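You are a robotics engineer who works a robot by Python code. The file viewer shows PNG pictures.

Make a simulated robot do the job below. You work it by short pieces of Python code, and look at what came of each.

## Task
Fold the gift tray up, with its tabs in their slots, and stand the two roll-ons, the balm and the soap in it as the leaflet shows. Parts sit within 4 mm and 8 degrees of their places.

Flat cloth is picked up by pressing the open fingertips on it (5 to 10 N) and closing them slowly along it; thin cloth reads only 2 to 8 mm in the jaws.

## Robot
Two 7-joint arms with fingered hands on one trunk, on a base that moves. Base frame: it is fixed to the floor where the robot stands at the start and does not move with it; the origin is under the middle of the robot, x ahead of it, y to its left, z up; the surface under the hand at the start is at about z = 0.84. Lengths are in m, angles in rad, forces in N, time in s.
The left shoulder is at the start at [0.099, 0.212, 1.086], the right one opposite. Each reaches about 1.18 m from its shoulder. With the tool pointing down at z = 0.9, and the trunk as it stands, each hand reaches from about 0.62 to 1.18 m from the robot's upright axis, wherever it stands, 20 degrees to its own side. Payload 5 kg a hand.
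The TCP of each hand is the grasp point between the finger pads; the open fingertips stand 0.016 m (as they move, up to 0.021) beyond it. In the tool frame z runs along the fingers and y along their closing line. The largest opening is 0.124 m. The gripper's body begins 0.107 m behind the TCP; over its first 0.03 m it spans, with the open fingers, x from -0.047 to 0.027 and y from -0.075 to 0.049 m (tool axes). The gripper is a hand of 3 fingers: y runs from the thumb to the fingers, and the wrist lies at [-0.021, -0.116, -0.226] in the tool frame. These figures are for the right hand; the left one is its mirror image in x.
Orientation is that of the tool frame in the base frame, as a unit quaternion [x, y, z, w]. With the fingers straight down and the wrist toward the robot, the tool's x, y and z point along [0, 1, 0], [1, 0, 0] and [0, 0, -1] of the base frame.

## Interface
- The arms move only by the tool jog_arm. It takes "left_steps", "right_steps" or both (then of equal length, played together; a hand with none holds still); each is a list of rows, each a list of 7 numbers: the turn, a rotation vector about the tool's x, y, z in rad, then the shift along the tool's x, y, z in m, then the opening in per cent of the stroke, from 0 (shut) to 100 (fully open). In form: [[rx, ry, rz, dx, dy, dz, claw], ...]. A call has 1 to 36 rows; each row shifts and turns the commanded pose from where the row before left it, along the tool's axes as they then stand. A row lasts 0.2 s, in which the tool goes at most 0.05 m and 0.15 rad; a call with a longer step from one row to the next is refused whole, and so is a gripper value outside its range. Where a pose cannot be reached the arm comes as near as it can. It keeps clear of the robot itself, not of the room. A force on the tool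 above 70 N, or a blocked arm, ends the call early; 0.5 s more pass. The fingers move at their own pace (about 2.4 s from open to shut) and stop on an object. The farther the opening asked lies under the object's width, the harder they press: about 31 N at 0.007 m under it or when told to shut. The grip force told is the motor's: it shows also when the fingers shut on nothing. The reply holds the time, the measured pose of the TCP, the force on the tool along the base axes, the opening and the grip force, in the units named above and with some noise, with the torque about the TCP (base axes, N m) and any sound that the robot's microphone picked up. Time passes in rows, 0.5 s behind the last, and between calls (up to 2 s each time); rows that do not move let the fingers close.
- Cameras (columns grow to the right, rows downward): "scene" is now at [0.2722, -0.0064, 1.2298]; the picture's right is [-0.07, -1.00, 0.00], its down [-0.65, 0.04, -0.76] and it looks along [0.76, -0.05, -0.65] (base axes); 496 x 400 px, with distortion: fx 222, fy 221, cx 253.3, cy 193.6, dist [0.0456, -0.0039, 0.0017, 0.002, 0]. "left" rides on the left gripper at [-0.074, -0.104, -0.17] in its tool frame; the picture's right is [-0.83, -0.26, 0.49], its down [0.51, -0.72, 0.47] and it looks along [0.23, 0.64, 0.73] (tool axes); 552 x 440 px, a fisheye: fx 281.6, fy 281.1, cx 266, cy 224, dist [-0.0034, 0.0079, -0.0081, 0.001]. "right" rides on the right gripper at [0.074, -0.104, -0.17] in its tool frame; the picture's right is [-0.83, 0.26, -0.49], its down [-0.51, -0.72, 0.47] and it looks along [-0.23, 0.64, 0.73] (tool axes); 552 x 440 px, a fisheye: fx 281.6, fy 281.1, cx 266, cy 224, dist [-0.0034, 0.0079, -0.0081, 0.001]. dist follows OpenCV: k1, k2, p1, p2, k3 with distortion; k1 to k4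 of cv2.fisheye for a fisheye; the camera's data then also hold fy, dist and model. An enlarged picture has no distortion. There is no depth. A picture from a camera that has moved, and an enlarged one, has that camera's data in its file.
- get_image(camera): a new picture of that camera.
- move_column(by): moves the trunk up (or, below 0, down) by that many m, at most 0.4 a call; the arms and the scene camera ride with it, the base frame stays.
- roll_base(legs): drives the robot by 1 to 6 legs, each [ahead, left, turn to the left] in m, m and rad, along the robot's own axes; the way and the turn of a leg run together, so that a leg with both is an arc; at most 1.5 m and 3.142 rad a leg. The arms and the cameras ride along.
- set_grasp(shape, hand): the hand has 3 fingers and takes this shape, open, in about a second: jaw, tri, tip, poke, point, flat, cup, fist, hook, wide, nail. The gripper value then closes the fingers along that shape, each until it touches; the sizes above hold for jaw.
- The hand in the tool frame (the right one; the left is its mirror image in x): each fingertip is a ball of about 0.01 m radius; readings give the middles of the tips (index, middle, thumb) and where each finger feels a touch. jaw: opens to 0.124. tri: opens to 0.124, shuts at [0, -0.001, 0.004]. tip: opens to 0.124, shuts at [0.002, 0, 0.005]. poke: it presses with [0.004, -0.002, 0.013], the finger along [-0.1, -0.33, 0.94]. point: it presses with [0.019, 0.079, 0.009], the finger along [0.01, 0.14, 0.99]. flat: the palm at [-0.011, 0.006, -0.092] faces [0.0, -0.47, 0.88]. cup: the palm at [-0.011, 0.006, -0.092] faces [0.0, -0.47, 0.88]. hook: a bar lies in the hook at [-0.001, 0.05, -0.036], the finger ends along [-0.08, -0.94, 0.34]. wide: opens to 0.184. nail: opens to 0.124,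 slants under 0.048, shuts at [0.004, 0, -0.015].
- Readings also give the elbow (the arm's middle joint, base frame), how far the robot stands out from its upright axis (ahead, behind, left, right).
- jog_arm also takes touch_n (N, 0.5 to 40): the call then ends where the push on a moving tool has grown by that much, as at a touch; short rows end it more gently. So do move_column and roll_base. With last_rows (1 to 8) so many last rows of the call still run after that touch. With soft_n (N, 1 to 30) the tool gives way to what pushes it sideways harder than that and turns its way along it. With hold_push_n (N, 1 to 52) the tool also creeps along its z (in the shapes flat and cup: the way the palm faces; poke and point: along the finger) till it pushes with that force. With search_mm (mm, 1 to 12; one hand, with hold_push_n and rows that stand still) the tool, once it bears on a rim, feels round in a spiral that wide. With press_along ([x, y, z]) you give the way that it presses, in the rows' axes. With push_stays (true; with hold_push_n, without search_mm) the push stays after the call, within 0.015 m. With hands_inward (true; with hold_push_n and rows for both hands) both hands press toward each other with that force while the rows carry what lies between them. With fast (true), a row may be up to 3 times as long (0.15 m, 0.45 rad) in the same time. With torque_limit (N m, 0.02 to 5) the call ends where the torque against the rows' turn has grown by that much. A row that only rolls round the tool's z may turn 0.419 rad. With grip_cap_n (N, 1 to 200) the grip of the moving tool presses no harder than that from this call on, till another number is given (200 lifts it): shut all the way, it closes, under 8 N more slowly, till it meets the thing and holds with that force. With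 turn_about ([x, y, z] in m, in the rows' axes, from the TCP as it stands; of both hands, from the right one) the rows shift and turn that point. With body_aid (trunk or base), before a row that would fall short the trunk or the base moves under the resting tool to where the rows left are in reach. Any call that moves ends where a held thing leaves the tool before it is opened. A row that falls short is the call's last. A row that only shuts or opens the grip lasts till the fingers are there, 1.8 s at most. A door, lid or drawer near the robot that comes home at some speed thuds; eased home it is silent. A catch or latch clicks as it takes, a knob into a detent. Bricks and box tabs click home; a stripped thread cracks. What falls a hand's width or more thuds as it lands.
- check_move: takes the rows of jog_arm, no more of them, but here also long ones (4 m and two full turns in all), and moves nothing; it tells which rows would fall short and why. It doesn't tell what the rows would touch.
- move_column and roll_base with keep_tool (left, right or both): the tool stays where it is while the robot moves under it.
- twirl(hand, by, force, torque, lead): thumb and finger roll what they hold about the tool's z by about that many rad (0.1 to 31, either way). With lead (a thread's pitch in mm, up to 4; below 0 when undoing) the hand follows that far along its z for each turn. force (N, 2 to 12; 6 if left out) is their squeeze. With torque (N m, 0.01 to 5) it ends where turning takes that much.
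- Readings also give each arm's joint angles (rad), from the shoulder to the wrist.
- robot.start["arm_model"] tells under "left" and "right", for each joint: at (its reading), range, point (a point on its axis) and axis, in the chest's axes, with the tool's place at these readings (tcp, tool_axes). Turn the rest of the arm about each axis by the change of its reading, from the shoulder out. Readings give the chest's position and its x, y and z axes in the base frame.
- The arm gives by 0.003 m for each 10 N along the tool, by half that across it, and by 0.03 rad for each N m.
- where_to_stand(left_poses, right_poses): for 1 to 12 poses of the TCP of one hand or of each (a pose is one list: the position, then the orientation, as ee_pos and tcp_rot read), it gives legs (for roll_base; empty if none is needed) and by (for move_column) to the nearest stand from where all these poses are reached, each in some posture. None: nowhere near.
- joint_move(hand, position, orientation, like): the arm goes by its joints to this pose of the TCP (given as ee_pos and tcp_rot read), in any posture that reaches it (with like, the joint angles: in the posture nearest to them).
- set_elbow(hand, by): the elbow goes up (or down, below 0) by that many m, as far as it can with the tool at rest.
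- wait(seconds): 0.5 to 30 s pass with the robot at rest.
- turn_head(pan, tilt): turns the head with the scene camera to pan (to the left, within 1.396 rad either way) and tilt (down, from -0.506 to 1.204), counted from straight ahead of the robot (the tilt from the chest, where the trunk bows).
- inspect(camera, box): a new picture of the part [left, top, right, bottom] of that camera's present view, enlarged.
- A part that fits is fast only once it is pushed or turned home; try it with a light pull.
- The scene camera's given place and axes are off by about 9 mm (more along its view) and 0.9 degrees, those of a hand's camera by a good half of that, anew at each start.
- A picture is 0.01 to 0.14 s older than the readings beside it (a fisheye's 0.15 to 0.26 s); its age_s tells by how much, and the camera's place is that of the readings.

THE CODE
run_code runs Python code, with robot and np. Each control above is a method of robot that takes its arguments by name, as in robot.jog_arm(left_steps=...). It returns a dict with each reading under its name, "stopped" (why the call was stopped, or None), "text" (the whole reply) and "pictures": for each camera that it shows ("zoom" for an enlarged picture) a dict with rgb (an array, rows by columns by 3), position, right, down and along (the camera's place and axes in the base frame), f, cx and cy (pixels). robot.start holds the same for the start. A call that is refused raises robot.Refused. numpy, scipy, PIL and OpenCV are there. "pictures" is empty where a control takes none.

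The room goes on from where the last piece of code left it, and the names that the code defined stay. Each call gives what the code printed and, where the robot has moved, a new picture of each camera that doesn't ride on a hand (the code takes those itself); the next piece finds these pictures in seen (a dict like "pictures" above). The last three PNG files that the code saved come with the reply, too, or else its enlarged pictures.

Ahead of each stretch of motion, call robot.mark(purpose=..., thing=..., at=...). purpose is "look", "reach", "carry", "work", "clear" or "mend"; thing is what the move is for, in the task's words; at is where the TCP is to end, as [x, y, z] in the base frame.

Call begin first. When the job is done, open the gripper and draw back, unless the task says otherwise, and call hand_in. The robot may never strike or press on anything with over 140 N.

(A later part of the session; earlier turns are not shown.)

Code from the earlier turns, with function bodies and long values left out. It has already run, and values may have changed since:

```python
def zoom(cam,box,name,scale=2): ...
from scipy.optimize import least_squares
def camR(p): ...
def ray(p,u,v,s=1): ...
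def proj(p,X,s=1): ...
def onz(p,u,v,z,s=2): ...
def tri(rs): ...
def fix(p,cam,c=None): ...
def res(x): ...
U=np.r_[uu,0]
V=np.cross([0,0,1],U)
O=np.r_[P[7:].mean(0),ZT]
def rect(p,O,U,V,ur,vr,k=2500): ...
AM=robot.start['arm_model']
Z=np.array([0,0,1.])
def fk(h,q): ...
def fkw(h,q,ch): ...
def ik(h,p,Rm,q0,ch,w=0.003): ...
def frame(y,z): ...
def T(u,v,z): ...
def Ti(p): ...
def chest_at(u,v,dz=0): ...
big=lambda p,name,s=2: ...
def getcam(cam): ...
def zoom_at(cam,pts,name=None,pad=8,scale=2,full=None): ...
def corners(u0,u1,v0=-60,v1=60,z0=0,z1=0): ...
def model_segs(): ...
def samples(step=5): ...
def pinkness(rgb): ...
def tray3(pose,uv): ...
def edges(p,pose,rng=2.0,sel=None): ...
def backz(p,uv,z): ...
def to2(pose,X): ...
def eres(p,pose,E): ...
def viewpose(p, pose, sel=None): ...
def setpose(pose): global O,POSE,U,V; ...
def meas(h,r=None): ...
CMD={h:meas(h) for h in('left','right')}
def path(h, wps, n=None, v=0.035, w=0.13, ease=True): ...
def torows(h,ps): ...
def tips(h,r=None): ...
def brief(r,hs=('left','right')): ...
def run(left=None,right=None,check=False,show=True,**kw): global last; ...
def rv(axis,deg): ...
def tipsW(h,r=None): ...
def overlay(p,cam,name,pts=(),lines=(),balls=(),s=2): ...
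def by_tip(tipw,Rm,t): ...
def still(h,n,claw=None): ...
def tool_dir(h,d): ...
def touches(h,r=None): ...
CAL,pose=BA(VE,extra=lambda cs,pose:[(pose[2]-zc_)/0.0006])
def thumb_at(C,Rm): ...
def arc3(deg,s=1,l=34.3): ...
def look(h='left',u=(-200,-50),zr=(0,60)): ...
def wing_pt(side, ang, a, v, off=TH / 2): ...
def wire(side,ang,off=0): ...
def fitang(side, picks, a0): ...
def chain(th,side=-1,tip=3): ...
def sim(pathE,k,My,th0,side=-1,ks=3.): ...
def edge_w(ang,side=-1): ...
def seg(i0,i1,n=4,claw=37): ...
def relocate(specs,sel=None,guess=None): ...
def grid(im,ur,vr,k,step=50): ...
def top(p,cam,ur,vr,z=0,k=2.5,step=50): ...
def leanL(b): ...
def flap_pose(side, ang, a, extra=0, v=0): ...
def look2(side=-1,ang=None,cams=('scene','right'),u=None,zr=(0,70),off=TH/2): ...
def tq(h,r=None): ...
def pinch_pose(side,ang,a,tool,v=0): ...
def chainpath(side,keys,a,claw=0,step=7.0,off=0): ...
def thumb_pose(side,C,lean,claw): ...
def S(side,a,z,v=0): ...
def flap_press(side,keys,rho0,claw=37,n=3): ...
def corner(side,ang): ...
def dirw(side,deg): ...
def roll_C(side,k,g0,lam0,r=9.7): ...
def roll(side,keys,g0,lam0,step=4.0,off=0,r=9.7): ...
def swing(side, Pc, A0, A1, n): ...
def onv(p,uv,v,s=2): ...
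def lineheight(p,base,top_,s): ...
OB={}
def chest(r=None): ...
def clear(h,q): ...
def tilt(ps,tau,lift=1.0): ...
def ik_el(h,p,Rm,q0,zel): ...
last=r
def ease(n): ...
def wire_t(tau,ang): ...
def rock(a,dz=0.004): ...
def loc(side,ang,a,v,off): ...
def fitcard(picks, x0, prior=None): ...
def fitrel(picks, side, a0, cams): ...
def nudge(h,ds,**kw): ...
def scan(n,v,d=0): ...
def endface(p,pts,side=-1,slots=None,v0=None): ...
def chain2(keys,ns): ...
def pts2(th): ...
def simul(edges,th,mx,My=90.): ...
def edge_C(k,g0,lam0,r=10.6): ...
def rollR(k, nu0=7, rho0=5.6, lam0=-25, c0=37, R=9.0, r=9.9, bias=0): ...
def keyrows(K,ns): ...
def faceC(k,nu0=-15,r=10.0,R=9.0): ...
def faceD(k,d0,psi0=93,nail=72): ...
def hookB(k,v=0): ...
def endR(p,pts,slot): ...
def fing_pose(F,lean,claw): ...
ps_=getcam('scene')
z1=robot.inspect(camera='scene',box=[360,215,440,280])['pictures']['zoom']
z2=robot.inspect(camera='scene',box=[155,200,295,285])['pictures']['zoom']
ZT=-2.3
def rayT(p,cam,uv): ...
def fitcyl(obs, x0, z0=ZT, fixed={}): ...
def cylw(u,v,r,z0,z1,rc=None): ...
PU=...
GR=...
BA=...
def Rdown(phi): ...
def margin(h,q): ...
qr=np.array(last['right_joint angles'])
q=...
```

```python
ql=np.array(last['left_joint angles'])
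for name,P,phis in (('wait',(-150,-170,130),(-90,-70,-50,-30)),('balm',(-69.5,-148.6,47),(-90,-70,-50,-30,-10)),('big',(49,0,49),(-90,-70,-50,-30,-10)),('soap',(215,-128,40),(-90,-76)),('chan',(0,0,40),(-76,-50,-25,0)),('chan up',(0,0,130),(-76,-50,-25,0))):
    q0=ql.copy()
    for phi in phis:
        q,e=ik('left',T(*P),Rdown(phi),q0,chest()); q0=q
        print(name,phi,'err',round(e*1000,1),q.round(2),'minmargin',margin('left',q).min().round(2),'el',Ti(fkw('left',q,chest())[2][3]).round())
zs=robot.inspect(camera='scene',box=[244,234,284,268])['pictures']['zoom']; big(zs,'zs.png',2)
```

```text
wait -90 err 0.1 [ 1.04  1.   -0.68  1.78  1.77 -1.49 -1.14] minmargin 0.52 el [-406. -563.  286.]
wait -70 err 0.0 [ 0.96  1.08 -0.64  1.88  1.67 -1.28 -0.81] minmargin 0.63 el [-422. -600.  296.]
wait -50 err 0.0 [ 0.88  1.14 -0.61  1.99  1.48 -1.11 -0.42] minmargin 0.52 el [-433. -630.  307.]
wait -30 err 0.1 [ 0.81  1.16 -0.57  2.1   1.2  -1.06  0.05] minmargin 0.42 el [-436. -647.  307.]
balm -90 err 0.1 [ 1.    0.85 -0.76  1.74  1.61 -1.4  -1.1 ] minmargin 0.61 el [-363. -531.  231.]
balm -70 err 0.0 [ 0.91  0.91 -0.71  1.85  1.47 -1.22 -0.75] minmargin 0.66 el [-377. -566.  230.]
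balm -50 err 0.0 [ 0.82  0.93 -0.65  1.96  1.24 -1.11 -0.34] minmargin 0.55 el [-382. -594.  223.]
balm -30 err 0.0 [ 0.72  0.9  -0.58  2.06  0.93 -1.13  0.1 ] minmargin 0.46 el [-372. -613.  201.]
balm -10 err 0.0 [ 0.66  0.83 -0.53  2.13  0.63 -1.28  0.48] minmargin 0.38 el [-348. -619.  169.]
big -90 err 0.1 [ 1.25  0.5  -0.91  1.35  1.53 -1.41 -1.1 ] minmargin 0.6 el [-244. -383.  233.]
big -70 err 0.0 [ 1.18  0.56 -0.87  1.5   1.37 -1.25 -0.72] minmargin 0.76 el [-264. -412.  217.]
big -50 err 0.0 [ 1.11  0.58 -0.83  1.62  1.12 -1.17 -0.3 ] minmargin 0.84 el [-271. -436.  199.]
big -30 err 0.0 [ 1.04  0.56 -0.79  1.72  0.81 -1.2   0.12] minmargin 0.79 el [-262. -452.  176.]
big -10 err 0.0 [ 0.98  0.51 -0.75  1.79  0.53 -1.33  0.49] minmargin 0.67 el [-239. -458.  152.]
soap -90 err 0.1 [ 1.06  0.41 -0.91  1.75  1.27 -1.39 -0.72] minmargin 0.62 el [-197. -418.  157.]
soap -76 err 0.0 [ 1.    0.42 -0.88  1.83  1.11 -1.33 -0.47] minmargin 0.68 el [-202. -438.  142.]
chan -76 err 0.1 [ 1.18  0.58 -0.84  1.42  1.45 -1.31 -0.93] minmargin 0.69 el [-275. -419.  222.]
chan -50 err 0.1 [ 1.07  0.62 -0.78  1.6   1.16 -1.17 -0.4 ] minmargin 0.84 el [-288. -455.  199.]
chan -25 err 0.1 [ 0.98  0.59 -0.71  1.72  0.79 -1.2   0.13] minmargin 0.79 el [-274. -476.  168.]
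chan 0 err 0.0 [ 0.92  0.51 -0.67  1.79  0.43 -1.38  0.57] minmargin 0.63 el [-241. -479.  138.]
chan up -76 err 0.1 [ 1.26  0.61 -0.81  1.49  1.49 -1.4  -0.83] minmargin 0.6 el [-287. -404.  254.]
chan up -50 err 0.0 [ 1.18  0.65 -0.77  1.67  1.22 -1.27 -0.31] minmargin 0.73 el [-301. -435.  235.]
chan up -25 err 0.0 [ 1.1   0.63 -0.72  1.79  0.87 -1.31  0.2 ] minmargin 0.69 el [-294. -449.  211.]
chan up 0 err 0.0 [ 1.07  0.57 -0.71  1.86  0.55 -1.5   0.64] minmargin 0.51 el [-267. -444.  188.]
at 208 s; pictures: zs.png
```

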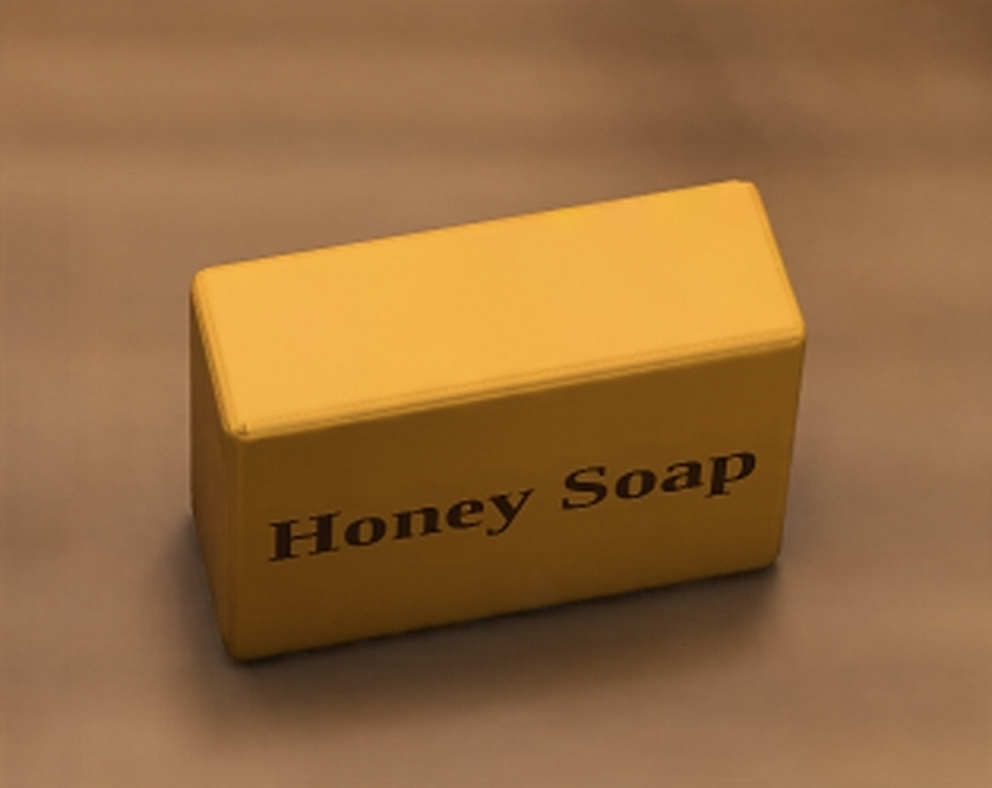

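```python
def boxpt(x,sx,sy,sz,z0=ZT):
    a=np.radians(x[2]); return T(x[0]+sx*x[3]/2*np.cos(a)-sy*x[4]/2*np.sin(a),x[1]+sx*x[3]/2*np.sin(a)+sy*x[4]/2*np.cos(a),z0+sz*x[5])
def fitbox(obs,x0,z0=ZT,w=0.001):
    f=lambda x:np.concatenate([proj(fix(p,c),boxpt(x,*s,z0),2)[0]-np.array(uv) for p,c,s,uv in obs]+[(x-x0)*w])
    s=least_squares(f,np.array(x0,float)); print('box',s.x.round(1),'res',s.fun[:-6].round(0)); return s.x
SO=fitbox([(zs,'scene',s,uv) for s,uv in (((-1,1,1),(190,271)),((1,1,1),(752,177)),((1,-1,1),(808,336)),((-1,-1,1),(236,436)),((-1,-1,0),(234,665)),((1,-1,0),(780,565)),((-1,1,0),(190,510)))],[215,-128,14,80,26,53])
CMD['left']=meas('left'); CMD['right']=meas('right')
pl_,Rl_=CMD['left']; pr_,Rr_=CMD['right']
def grasp_pose(c,z,phi,claw,xoff,h='right'):
    # the thing's axis at tool x = xoff
    Rm=Rdown(phi); return (T(c[0],c[1],z)-Rm[:,0]*xoff/1000,Rm,claw)
Rm95=Rdown(95)
wr=[(pr_+Z*0.02+U*0.003,Rr_,36),(T(95,25,115),rv(V,16)@Rdown(90),37),(T(220,5,160),rv(V,6)@Rdown(92),39),(T(420,-22,168),Rm95,42),(T(570,-40,155),Rm95,44),grasp_pose(GR,125,95,44,-3)]
wl=[(pl_+Z*0.018,Rl_,0),(T(-62,-12,100),rv(V,-30)@Rdown(-88),8),(T(-115,-90,130),rv(V,-14)@Rdown(-72),35),(T(-135,-160,125),Rdown(-55),58)]
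print(np.round(Rl_[:,2]@np.array([U,V,Z]).T,2),np.round((rv(V,-37)@Rdown(-90))[:,2]@np.array([U,V,Z]).T,2),np.round(Rr_[:,2]@np.array([U,V,Z]).T,2),np.round((rv(V,24)@Rdown(90))[:,2]@np.array([U,V,Z]).T,2))
PR=path('right',wr,n=28,v=0.04,w=0.13); PL=path('left',wl,n=24,v=0.02,w=0.13)
print([Ti(p[0]).round().tolist() for p in PR]); print([Ti(p[0]).round().tolist() for p in PL])
run(left=PL,right=PR,check=True)
```

```text
box [ 210.8 -132.8   16.    78.5   26.3   54.9] res [ 2.  3.  1. -1. -0. -2. -4.  1. -2.  3. -1.  1.  4. -4.]
[ 0.6 -0.  -0.8] [ 0.6 -0.  -0.8] [-0.41 -0.   -0.91] [-0.41  0.   -0.91]
[[69.0, 39.0, 57.0], [73.0, 38.0, 73.0], [80.0, 34.0, 91.0], [89.0, 28.0, 108.0], [101.0, 23.0, 120.0], [117.0, 19.0, 130.0], [138.0, 15.0, 140.0], [163.0, 12.0, 149.0], [190.0, 9.0, 156.0], [216.0, 6.0, 160.0], [241.0, 2.0, 162.0], [268.0, -2.0, 163.0], [294.0, -6.0, 165.0], [321.0, -9.0, 166.0], [349.0, -13.0, 167.0], [376.0, -16.0, 168.0], [403.0, -20.0, 168.0], [429.0, -23.0, 168.0], [455.0, -26.0, 167.0], [480.0, -29.0, 166.0], [504.0, -32.0, 164.0], [528.0, -35.0, 161.0], [549.0, -37.0, 158.0], [569.0, -40.0, 155.0], [587.0, -42.0, 150.0], [603.0, -44.0, 142.0], [617.0, -46.0, 133.0], [630.0, -47.0, 125.0]]
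[[-42.0, 1.0, 54.0], [-42.0, 1.0, 61.0], [-42.0, 1.0, 68.0], [-44.0, -1.0, 76.0], [-49.0, -4.0, 85.0], [-55.0, -8.0, 93.0], [-62.0, -12.0, 100.0], [-68.0, -17.0, 105.0], [-74.0, -23.0, 110.0], [-81.0, -31.0, 115.0], [-87.0, -41.0, 119.0], [-94.0, -51.0, 123.0], [-100.0, -61.0, 126.0], [-106.0, -72.0, 128.0], [-111.0, -82.0, 130.0], [-116.0, -92.0, 130.0], [-120.0, -102.0, 130.0], [-123.0, -111.0, 130.0], [-126.0, -120.0, 130.0], [-129.0, -130.0, 129.0], [-131.0, -138.0, 128.0], [-133.0, -146.0, 127.0], [-134.0, -154.0, 126.0], [-135.0, -160.0, 125.0]]
28 rows: every row is in reach
left fingertips at the last pose, as now bent (base frame): [[0.723, 0.399, 0.96], [0.746, 0.408, 0.961], [0.731, 0.41, 0.966]]
right fingertips at the last pose, as now bent (base frame): [[0.501, -0.294, 0.964], [0.524, -0.303, 0.965], [0.486, -0.358, 0.965]]
at 208 s; pictures: scene
```

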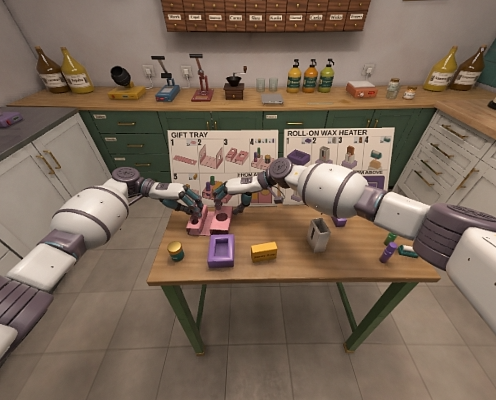

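```python
robot.mark(purpose='reach',thing='green roll-on',at=list(map(float,PR[-1][0])))
r=run(left=PL,right=PR)
zd=zoom_at('scene',corners(-70,95,-62,62,0,50),'zd.png',pad=2)
zg=zoom_at('scene',corners(570,690,-70,-20,0,150),'zg.png',pad=2)
zh=zoom_at('right',corners(590,680,-80,-10,0,140),'zh.png',pad=6)
```

```text
t 214.6 stopped: None
left tcp [-134.9 -160.3  124.4] cmd [-135. -160.  125.] rot err [-0.1 -0.  -0.1] F(u,v,z) [-0.5 -0.1 -0.9] open 0.0693 grip 0.0 
   tips [[-93.2, -142.2, 118.9], [-107.5, -121.1, 119.4], [-173.3, -187.2, 119.5]] q [ 0.99  1.13 -0.74  1.95  1.54 -1.1  -0.5 ] elbow [-432. -609.  314.]
right tcp [629.2 -45.  124. ] cmd [630.  -47.5 125. ] rot err [ 0.2 -0.   0.2] F(u,v,z) [-0.7  0.7  0.1] open 0.0522 grip 0.1 
   tips [[593.4, -56.4, 119.0], [591.1, -32.6, 118.8], [666.0, -41.0, 119.7]] q [ 1.6   1.3  -1.46  1.49 -0.98  1.28  1.66] elbow [ 851. -435.  435.]
  >> left joints allow a turn about the tool's z of: [2.793, -2.967]
  >> right joints allow a turn about the tool's z of: [1.047, -5.061]
at 215 s; pictures: scene, zd.png, zg.png, zh.png
```

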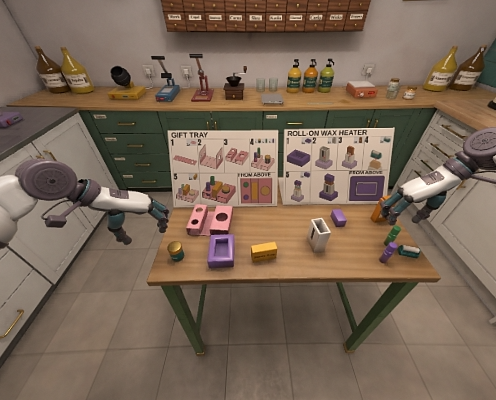

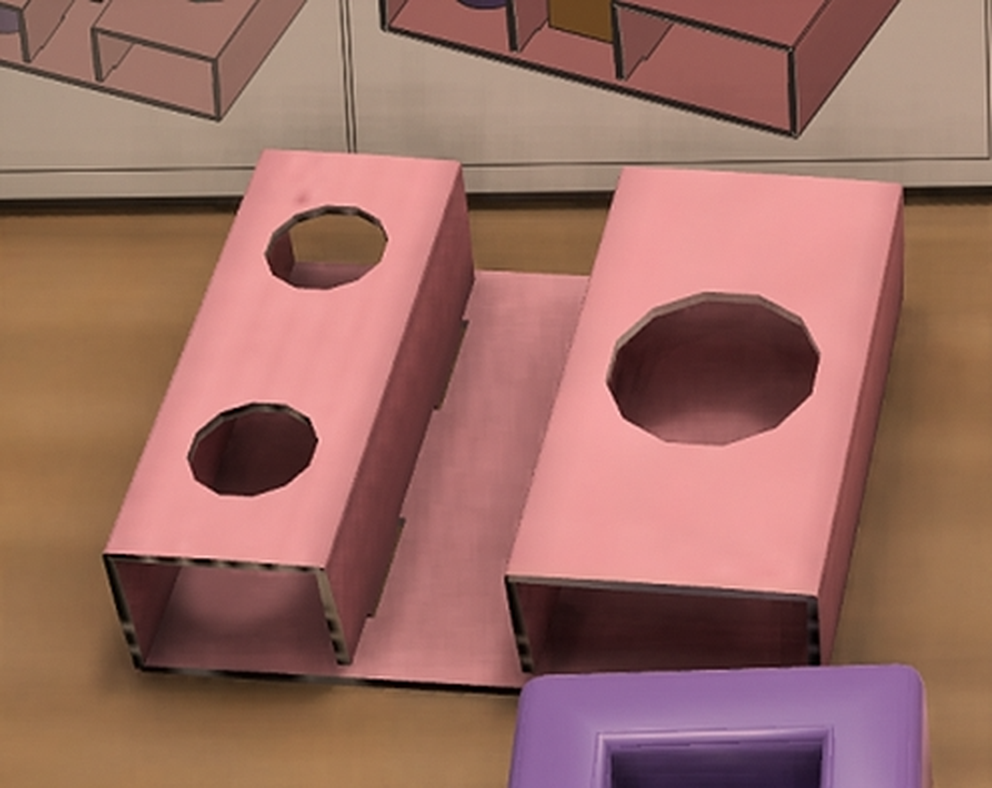

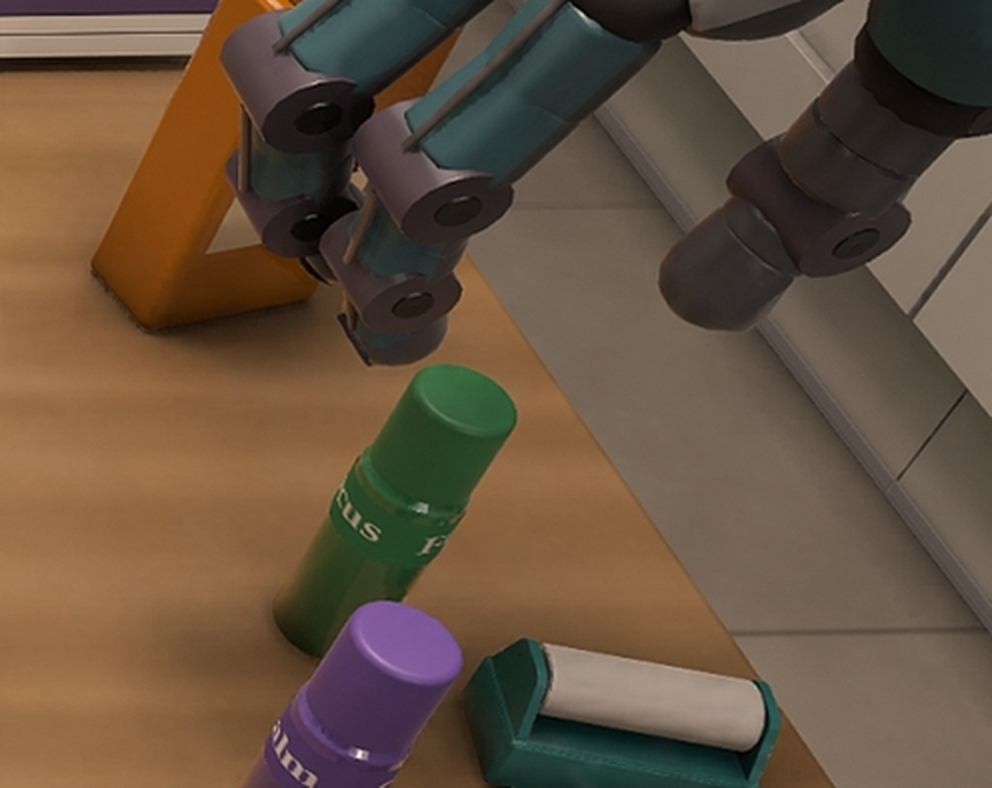

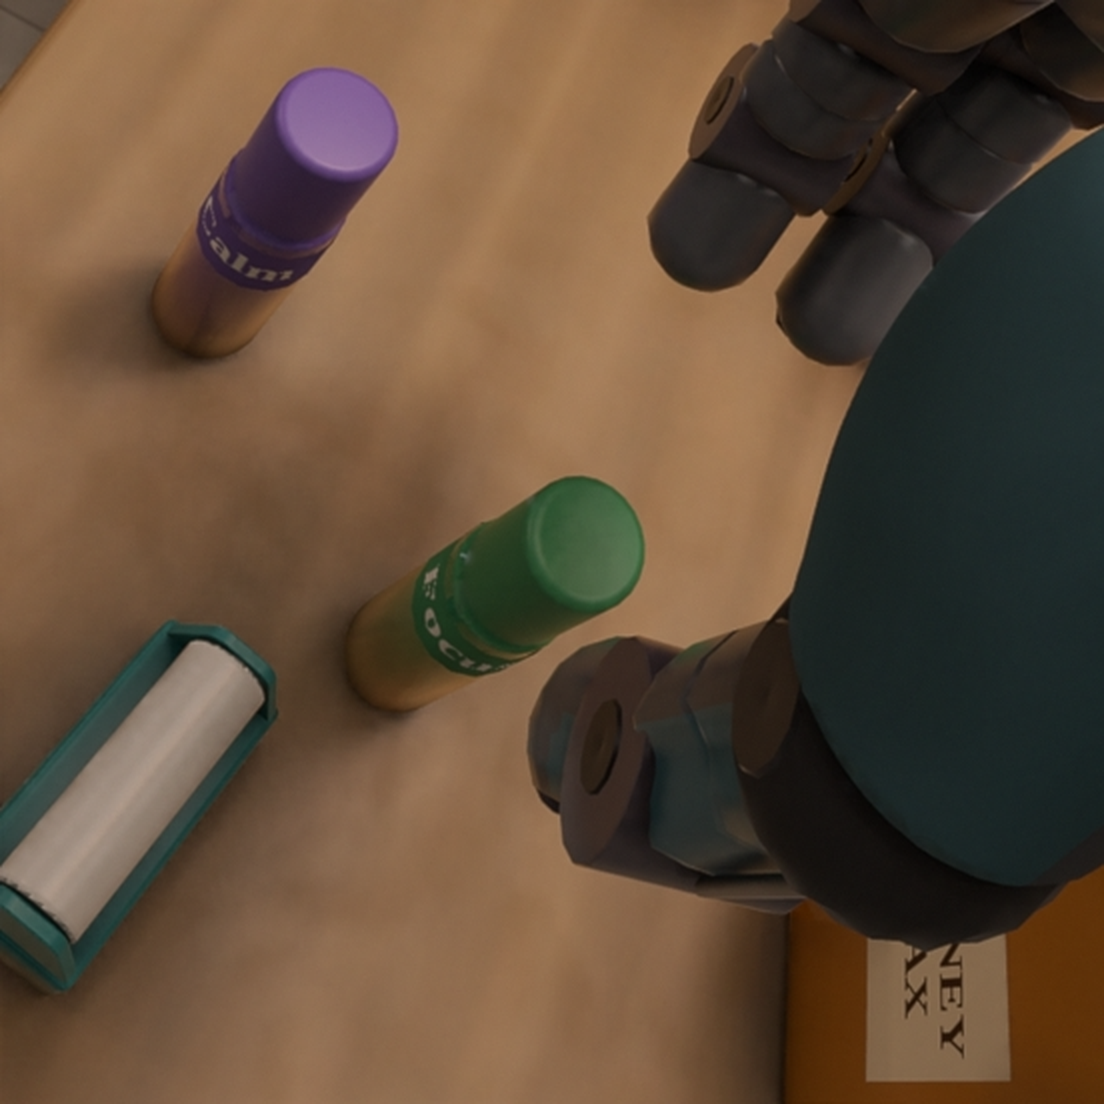

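```python
og=[(zg,'scene','bot',[(273,610),(281,632),(297,647),(318,657)]),(zg,'scene','top',[(412,385),(425,368),(455,365),(492,381),(517,418),(497,440),(455,436),(422,412)]),(zg,'scene','side',[(295,565),(318,530),(420,575)]),(zg,'scene','cside',[(390,416),(490,465)])]
oh=[(zh,'right','bot',[(347,650),(354,686),(375,707),(403,711),(360,612)]),(zh,'right','top',[(580,477),(622,497),(644,548),(627,597),(590,612),(548,590),(529,540),(542,492)]),(zh,'right','side',[(390,585),(450,691)]),(zh,'right','cside',[(510,511),(560,636)])]
print('scene');a=fitcyl(og,GR); print('hand');b=fitcyl(oh,GR); print('both');c=fitcyl(og+oh,GR)
ohp=[(zh,'right','bot',[(152,300),(160,335),(185,353),(215,357),(243,345)]),(zh,'right','top',[(278,105),(295,76),(332,68),(375,85),(397,135),(378,172),(340,180),(295,158)]),(zh,'right','side',[(175,252),(275,305)]),(zh,'right','cside',[(258,130),(358,198)])]
print('purple hand'); d=fitcyl(ohp,PU)
overlay(zg,'scene','zg.png',lines=cylw(*c[:3],ZT,ZT+c[4],c[3]),balls=tipsW('right'))
overlay(zh,'right','zh.png',lines=cylw(*c[:3],ZT,ZT+c[4],c[3]),balls=tipsW('right'))
zf=robot.inspect(camera='scene',box=[165,128,282,212])['pictures']['zoom']; big(zf,'zf.png',2)
```

```text
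scene
{'u': np.float64(630.1), 'v': np.float64(-44.4), 'r': np.float64(11.0), 'rc': np.float64(11.0), 'h': np.float64(81.3)} res [-0.2  0.1  0.1 -0.2 -0.4 -0.1  0.5  0.3 -0.3 -0.   0.7  0.1  0.2 -0.1 -0.  -0.3 -0.4]
hand
{'u': np.float64(629.0), 'v': np.float64(-41.4), 'r': np.float64(11.3), 'rc': np.float64(10.4), 'h': np.float64(83.3)} res [-0.4  0.2  0.4 -0.  -0.3  0.1 -0.2 -0.3 -0.1  0.1 -0.2 -0.4  0.2  0.4 -0.2  0.3  0.4]
both
{'u': np.float64(629.7), 'v': np.float64(-42.9), 'r': np.float64(10.8), 'rc': np.float64(10.8), 'h': np.float64(81.4)} res [-0.7  0.5  1.1  1.3 -1.1 -1.5 -0.8 -0.1  0.9  1.9  2.2  0.6 -0.9 -1.1  1.5 -1.4  1.2 -1.6 -0.7  0.2  0.7 -1.1  0.4  1.8  2.1  1.2 -0.3 -2.4 -3.3
 -1.3 -0.1  1.  -1.   0.8]
purple hand
{'u': np.float64(590.3), 'v': np.float64(-110.9), 'r': np.float64(10.9), 'rc': np.float64(10.5), 'h': np.float64(83.9)} res [-0.   0.2 -0.1 -0.2 -0.1 -0.3  0.  -0.1  0.2 -0.1  0.3  0.2  0.   0.3 -0.2 -0.2 -0. ]
at 215 s; pictures: zg.png, zh.png, zf.png
```

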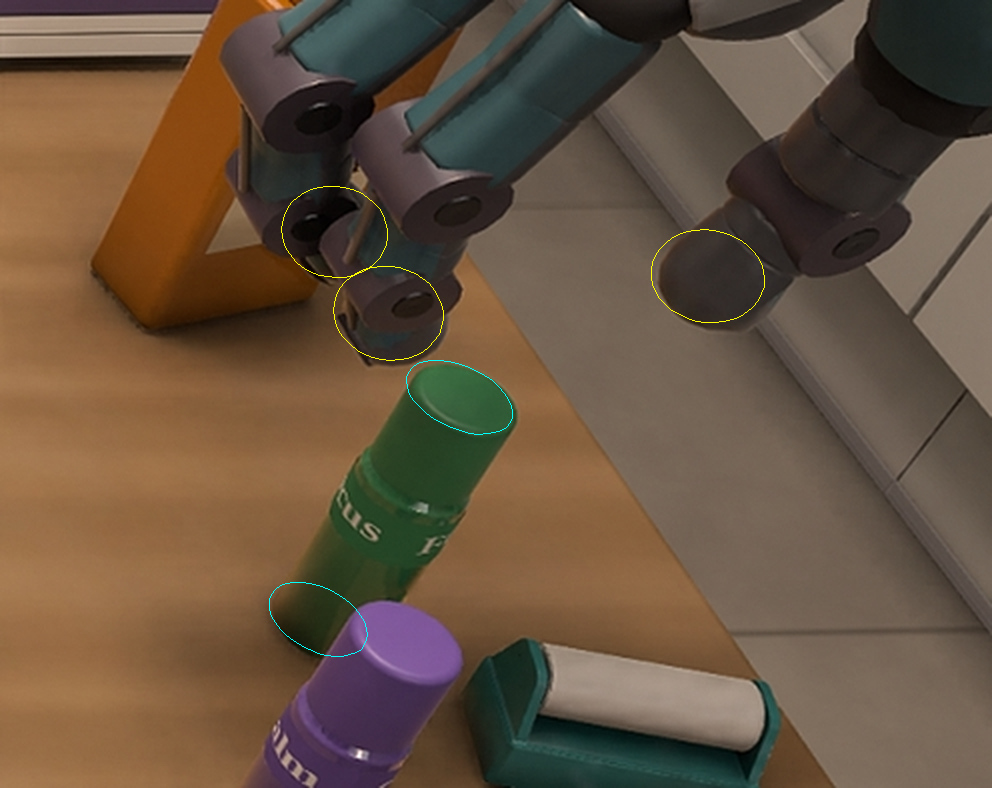

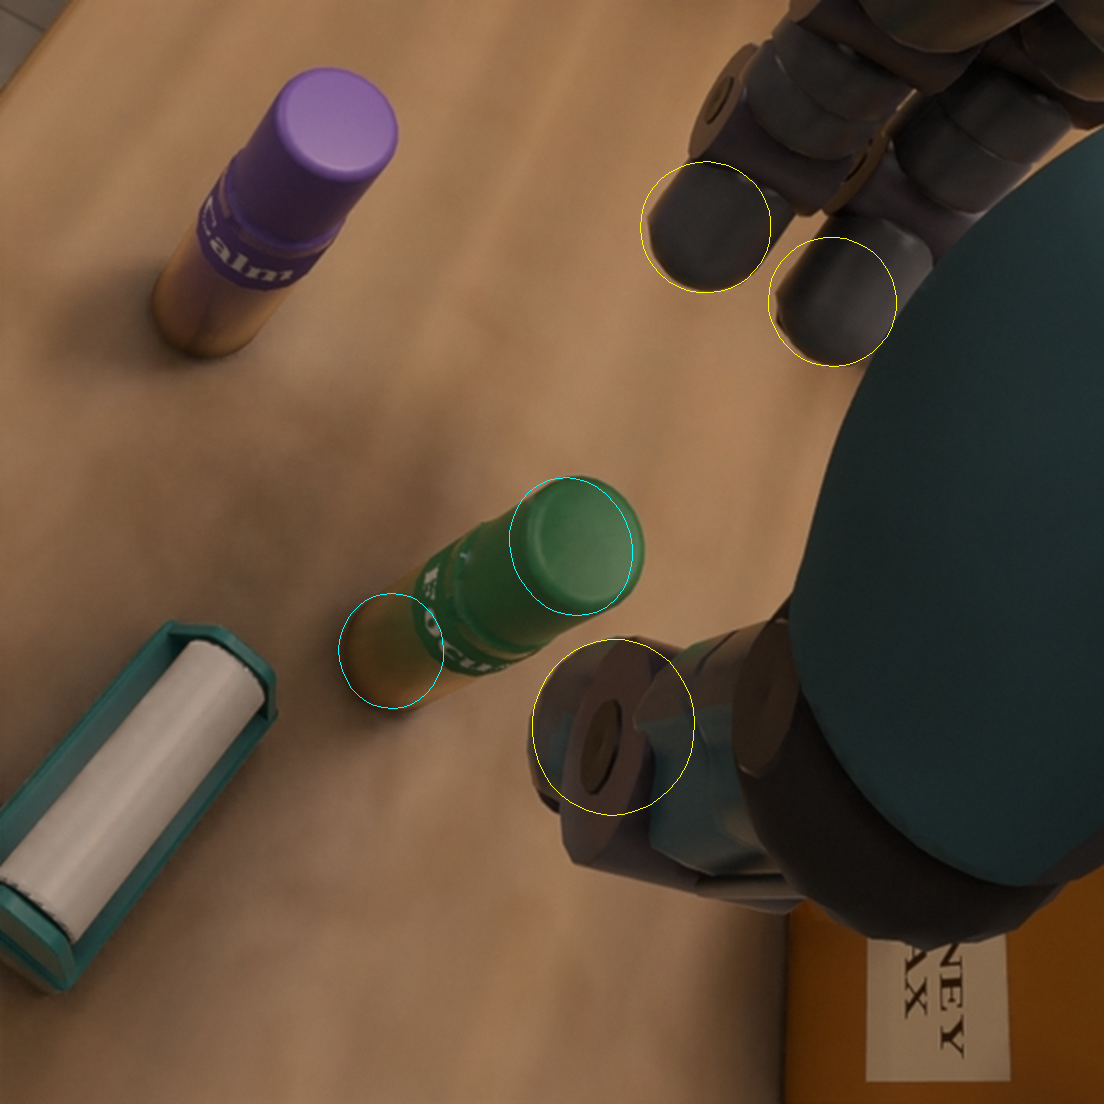

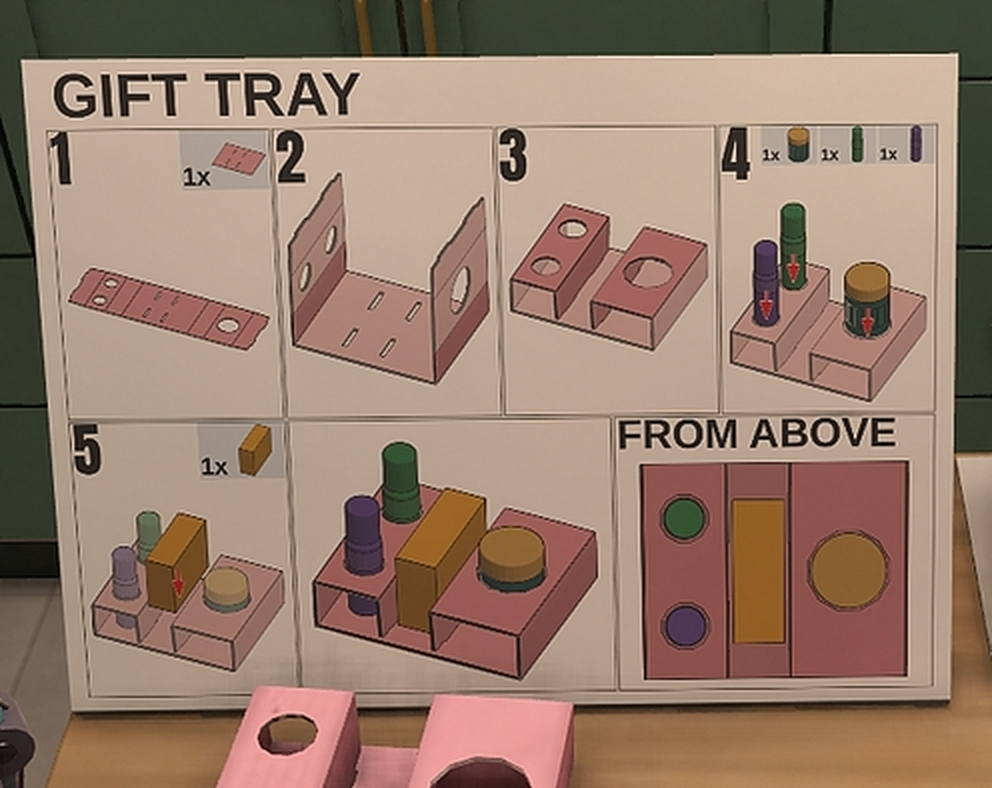

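```python
GRc=(629.2,-41.8); PUc=(590.3,-111.3)
def gpose(c,z,phi,claw,off=(-3.7,1.5)):
    Rm=Rdown(phi); return (T(c[0],c[1],z)-Rm@np.array([off[0],off[1],0])/1000,Rm,claw)
CMD['right']=meas('right')
g=gpose(GRc,72,95,28)
robot.mark(purpose='reach',thing='green roll-on',at=list(map(float,g[0])))
r=run(right=path('right',[gpose(GRc,100,95,36),g],n=7))
zh=zoom_at('right',corners(590,670,-70,-20,40,100),'zh.png',pad=6)
zg=zoom_at('scene',corners(590,670,-70,-20,0,100),'zg.png',pad=2)
p_,R_=meas('right'); print('roll-on in tool',(R_.T@(T(*GRc,72)-p_)*1000).round(1))
```

```text
t 216.4 stopped: None
left tcp [-134.9 -160.4  124.6] cmd [-135. -160.  125.] rot err [-0.1 -0.  -0.1] F(u,v,z) [-0.3  0.5  0.6] open 0.0693 grip 0.0 
   tips [[-93.1, -142.3, 119.1], [-107.5, -121.2, 119.6], [-173.3, -187.3, 119.7]] q [ 0.99  1.13 -0.74  1.95  1.54 -1.1  -0.5 ] elbow [-432. -609.  314.]
right tcp [633.  -45.4  73.2] cmd [631.  -45.4  72. ] rot err [0.  0.  0.1] F(u,v,z) [-0.7  0.7  0.3] open 0.0338 grip 0.0 
   tips [[607.9, -55.1, 68.5], [604.3, -32.0, 68.5], [658.5, -42.8, 70.6]] q [ 1.52  1.27 -1.47  1.46 -0.98  1.22  1.6 ] elbow [ 851. -431.  417.]
  >> right joints allow a turn about the tool's z of: [1.047, -5.061]
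roll-on in tool [-3.9  3.5  1.2]
at 216 s; pictures: scene, zh.png, zg.png
```

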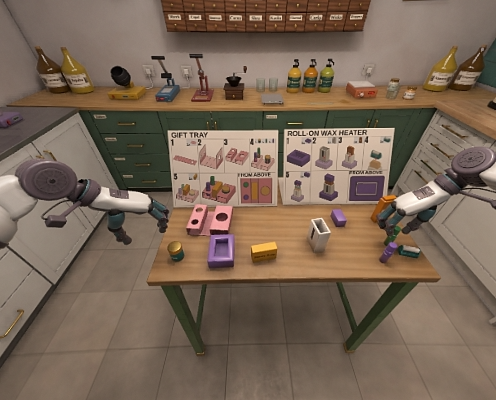

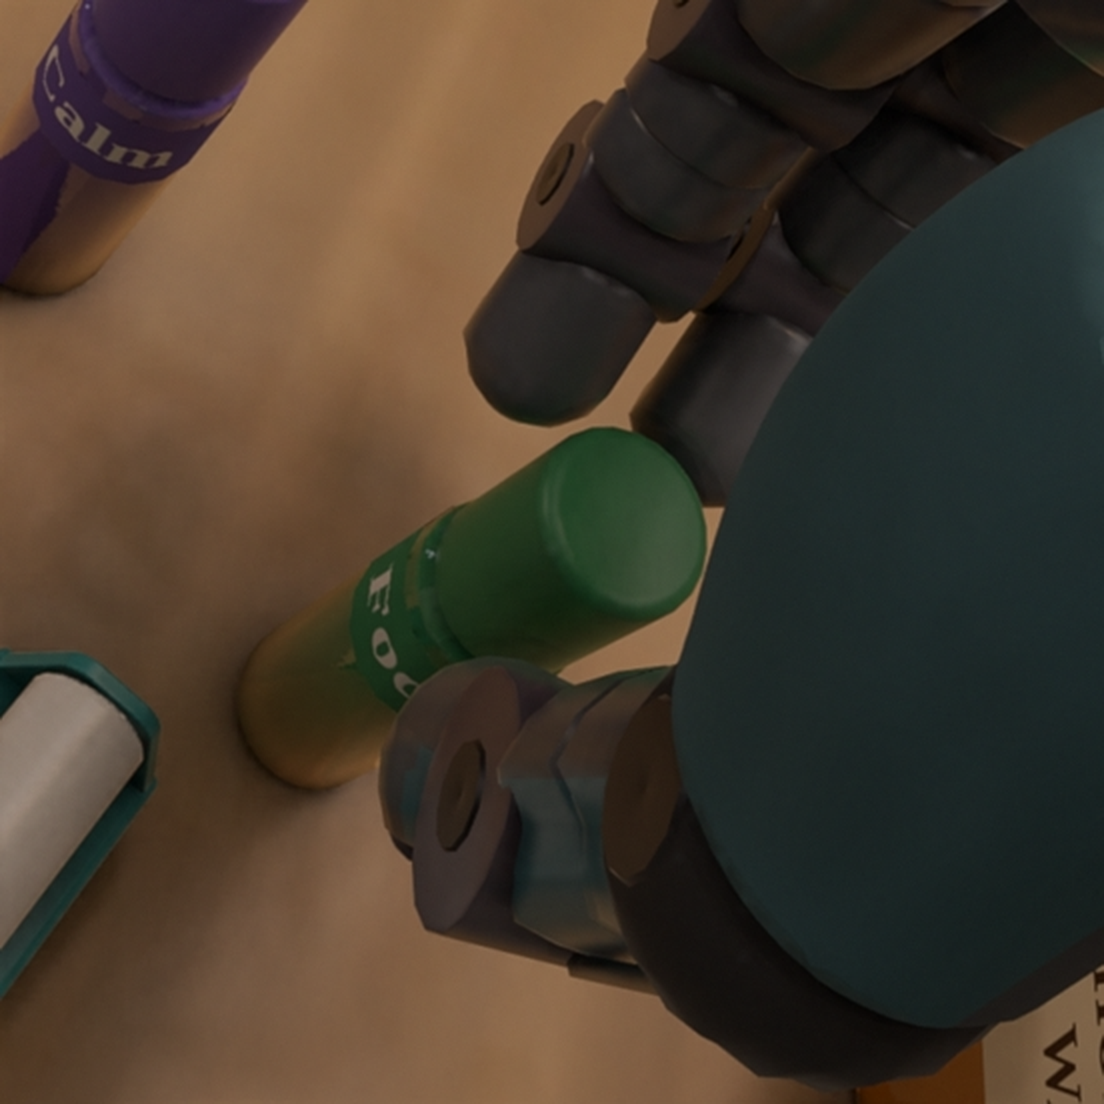

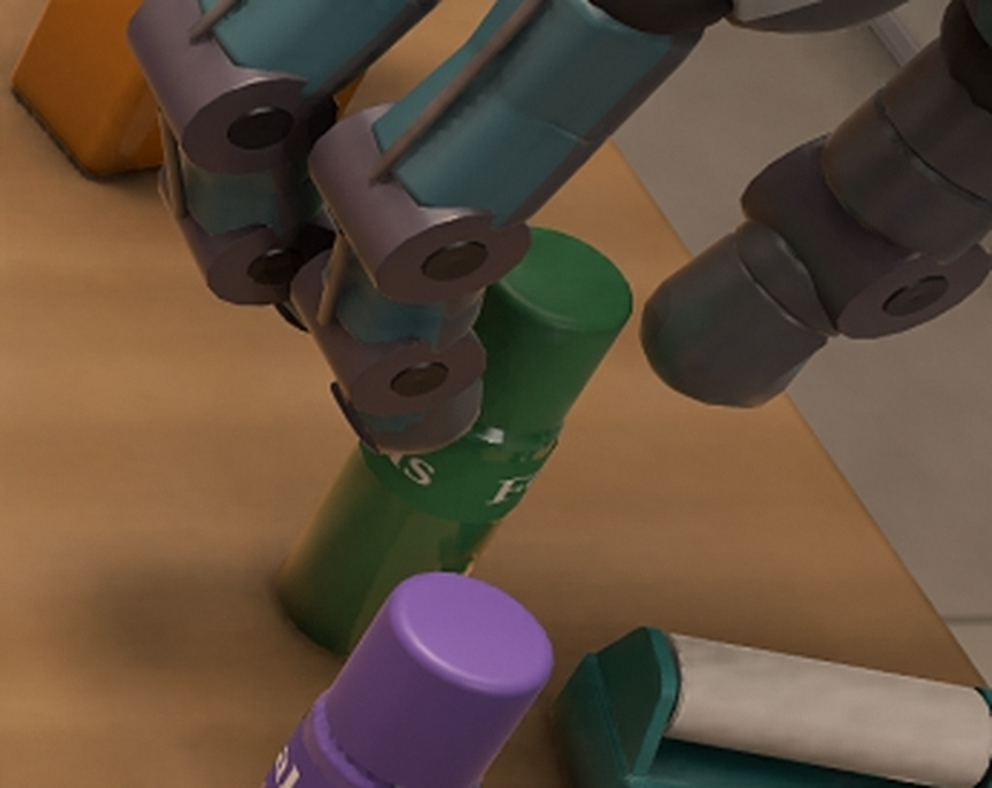

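```python
oh=[(zh,'right','bot',[(238,705),(250,750),(283,779),(320,788),(358,778),(252,655)]),(zh,'right','top',[(610,427),(665,452),(706,535),(690,595),(640,618),(575,585),(540,490),(560,445)]),(zh,'right','side',[(300,612)]),(zh,'right','cside',[(510,472),(600,648)])]
b=fitcyl(oh,[*GRc,11,10.5,83])
p_,R_=meas('right'); off=R_.T@(T(b[0],b[1],72)-p_)*1000; print('roll-on in tool',off.round(1))
print(np.round(np.array(last['right_fingertips'])*1000,1))
```

```text
{'u': np.float64(629.9), 'v': np.float64(-43.1), 'r': np.float64(11.5), 'rc': np.float64(10.6), 'h': np.float64(82.4)} res [-0.1  0.3  0.1  0.1  0.5 -0.6  0.1 -0.1 -0.2 -0.2 -0.2 -0.3  0.1  0.2 -0.3  0.6  0. ]
roll-on in tool [-2.6  2.9  1.2]
[[  7.4  25.9   4.7]
 [-15.9  27.4   4.7]
 [ -0.3 -25.6   2.6]]
at 216 s; pictures: none, as the robot has not moved
```

```python
p0,R0=CMD['right']; p1=p0-U*0.0008-V*0.0004
r=run(right=[(p1,R0,24),(p1,R0,20),(p1,R0,0)],grip_cap_n=10)
print(np.round(np.array(last['right_fingertips'])*1000,1))
zh=zoom_at('right',corners(590,670,-70,-20,40,100),'zh.png',pad=6)
zg=zoom_at('scene',corners(590,670,-70,-20,0,100),'zg.png',pad=2)
```

```text
t 218.8 stopped: None
left tcp [-134.9 -160.3  124.3] cmd [-135. -160.  125.] rot err [-0.1 -0.  -0.1] F(u,v,z) [-0.7 -0.2  0.5] open 0.0693 grip 0.1 
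   tips [[-93.2, -142.2, 118.8], [-107.5, -121.1, 119.3], [-173.3, -187.2, 119.4]] q [ 0.99  1.13 -0.74  1.95  1.54 -1.1  -0.5 ] elbow [-432. -609.  314.]
right tcp [631.9 -45.2  73.7] cmd [630.2 -45.8  72. ] rot err [0.  0.  0.1] F(u,v,z) [-0.1 -0.8  0.3] open 0.0139 grip 6.5 
   tips [[616.5, -54.3, 69.0], [613.3, -31.3, 69.6], [650.4, -44.0, 70.1]] q [ 1.53  1.27 -1.47  1.46 -0.98  1.22  1.6 ] elbow [ 851. -431.  417.]
  >> left_mean force: [0.07, -0.01, 0.21]
  >> right_mean force: [-0.01, -0.27, 0.24]
  >> right_touch: [[0.0031, 0.0093, 0.005], [-0.0106, 0.0096, 0.0044], [-0.002, -0.0091, 0.004]]
  >> right joints allow a turn about the tool's z of: [1.047, -5.061]
[[  7.7  16.1   4.7]
 [-15.4  17.3   4.1]
 [  0.5 -18.5   3.6]]
at 219 s; pictures: scene, zh.png, zg.png
```

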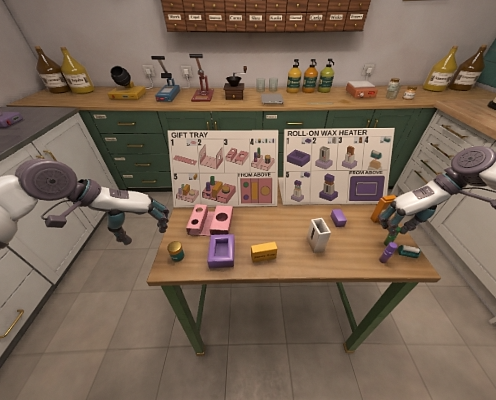

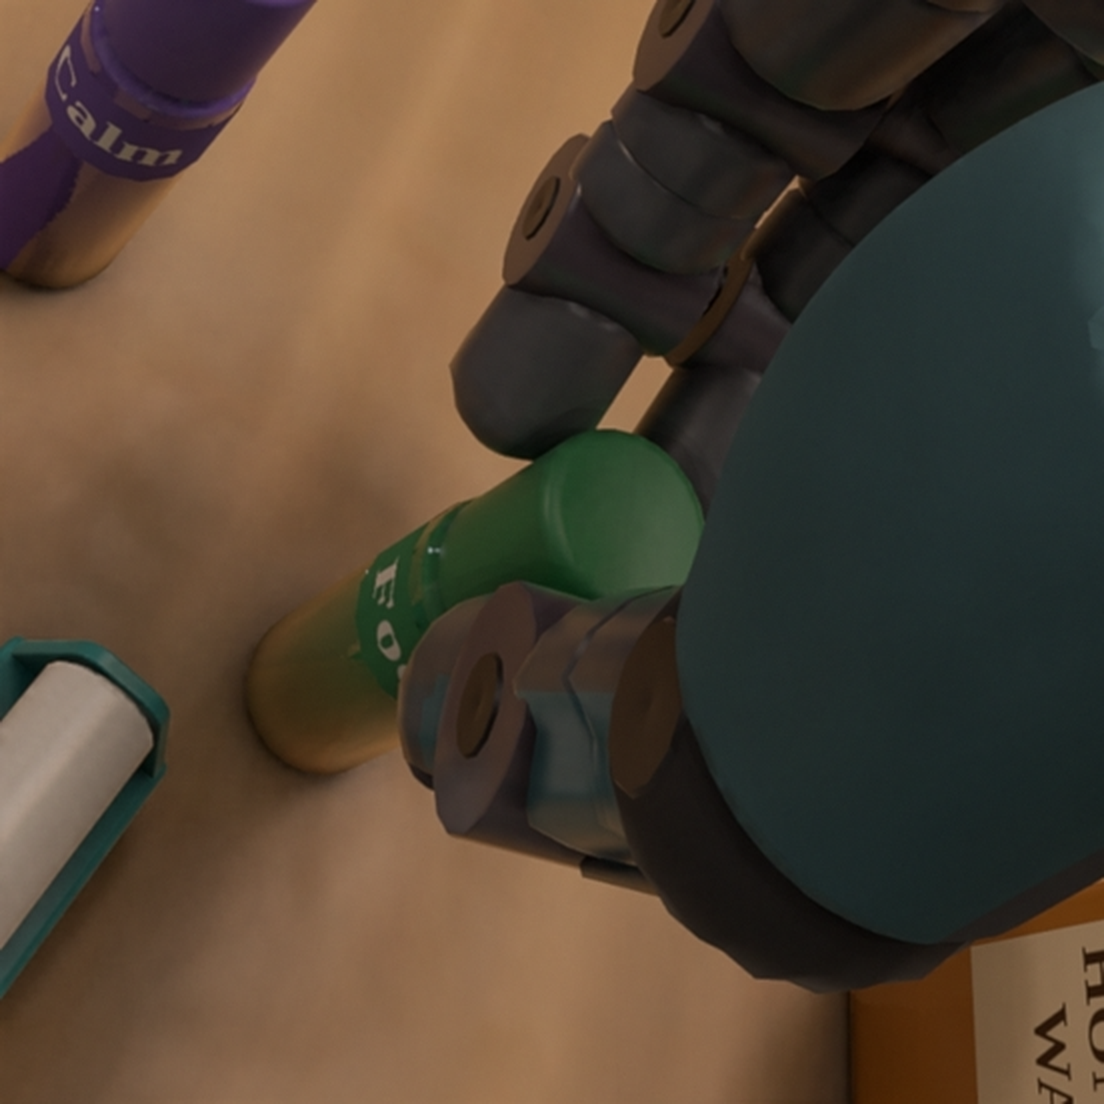

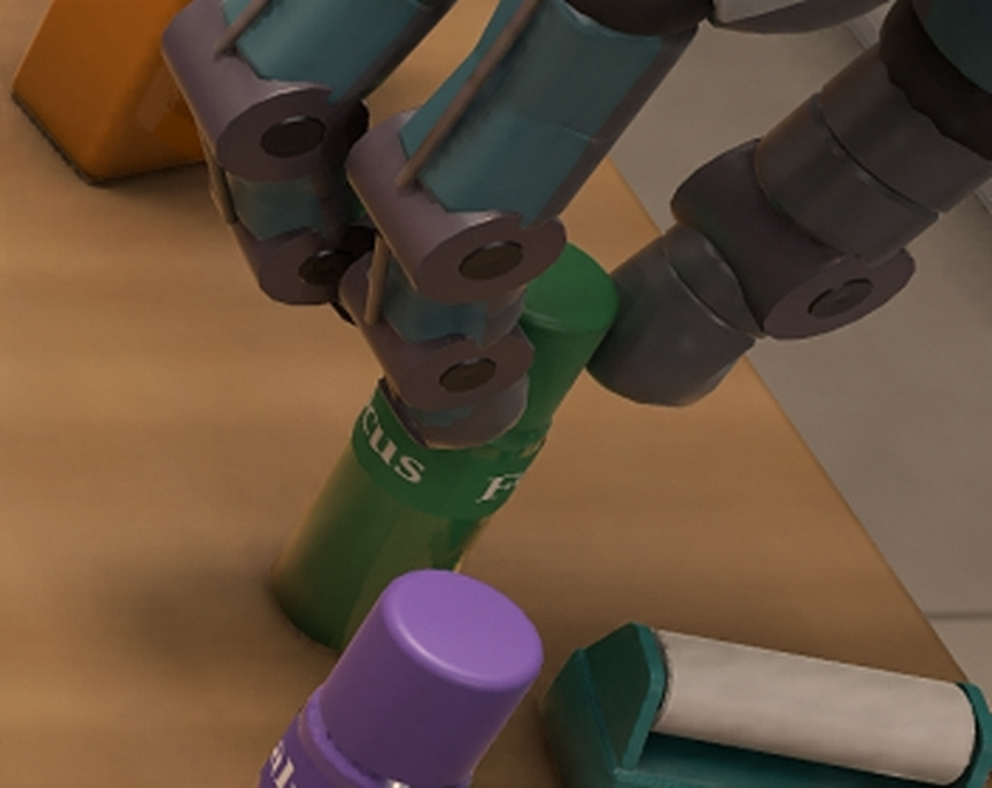

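```python
def fitcirc(p,cam,L,z):
    P=np.array([Ti(onz(fix(p,cam),*uv,O[2]+z/1000))[:2] for uv in L])
    s=least_squares(lambda x:np.hypot(P[:,0]-x[0],P[:,1]-x[1])-x[2],np.r_[P.mean(0),12]); print('circle',s.x.round(1),'res',s.fun.round(1)); return s.x
HF=fitcirc(zd,'scene',[(265,252),(275,228),(298,210),(330,205),(360,208),(384,222),(388,243),(377,267),(353,284),(322,290),(292,286),(270,272)],35.3)
HN=fitcirc(zd,'scene',[(188,458),(196,433),(222,412),(255,403),(288,405),(310,420),(318,443),(307,470),(281,488),(247,497),(215,493),(194,478)],35.3)
HB=fitcirc(zd,'scene',[(606,371),(620,333),(658,303),(707,292),(757,295),(801,322),(820,360),(812,400),(773,430),(722,446),(668,441),(624,413)],35.3)
CMD['right']=meas('right')
offG=(-3.7,0.6)
p0,R0=CMD['right']
hov=gpose(HF,124,98,0,offG)
wp=[(p0+Z*0.03,R0,0),(T(612,-38,160),R0,0),(T(470,-15,200),Rdown(96),0),(T(250,10,200),Rdown(97),0),(T(30,24,165),Rdown(98),0),(hov[0]+Z*0.018+U*0.008,hov[1],0),hov]
PR=path('right',wp,n=32)
print([Ti(p[0]).round().tolist() for p in PR])
run(right=PR,check=True)
```

```text
circle [-40.2  30.2  13.6] res [-0.2  0.2  0.7 -0.4 -0.4  0.1 -0.2  0.2  0.4 -0.1 -0.3 -0.1]
circle [-40.5 -29.7  13.4] res [-0.1  0.2  0.1 -0.2  0.  -0.1  0.   0.3 -0.  -0.1 -0.1 -0. ]
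circle [51.5  0.6 22.8] res [ 0.   0.6  0.8 -0.3 -0.3 -0.9 -0.2  1.   0.3  0.1 -0.4 -0.8]
[[632.0, -45.0, 89.0], [632.0, -45.0, 106.0], [629.0, -44.0, 126.0], [621.0, -41.0, 146.0], [611.0, -38.0, 161.0], [597.0, -34.0, 171.0], [577.0, -31.0, 180.0], [552.0, -27.0, 188.0], [524.0, -22.0, 195.0], [495.0, -18.0, 199.0], [467.0, -15.0, 200.0], [440.0, -11.0, 200.0], [412.0, -7.0, 200.0], [384.0, -4.0, 200.0], [355.0, -1.0, 200.0], [326.0, 3.0, 200.0], [297.0, 6.0, 200.0], [269.0, 8.0, 200.0], [240.0, 11.0, 200.0], [212.0, 13.0, 199.0], [185.0, 15.0, 196.0], [158.0, 17.0, 192.0], [132.0, 19.0, 188.0], [106.0, 20.0, 183.0], [82.0, 21.0, 177.0], [59.0, 23.0, 172.0], [37.0, 24.0, 167.0], [16.0, 25.0, 162.0], [-6.0, 26.0, 156.0], [-23.0, 26.0, 148.0], [-33.0, 27.0, 139.0], [-39.0, 27.0, 124.0]]
32 rows: every row is in reach
right fingertips at the last pose, as now bent (base frame): [[0.853, 0.262, 0.961], [0.876, 0.255, 0.962], [0.85, 0.227, 0.962]]
at 219 s; pictures: scene
```

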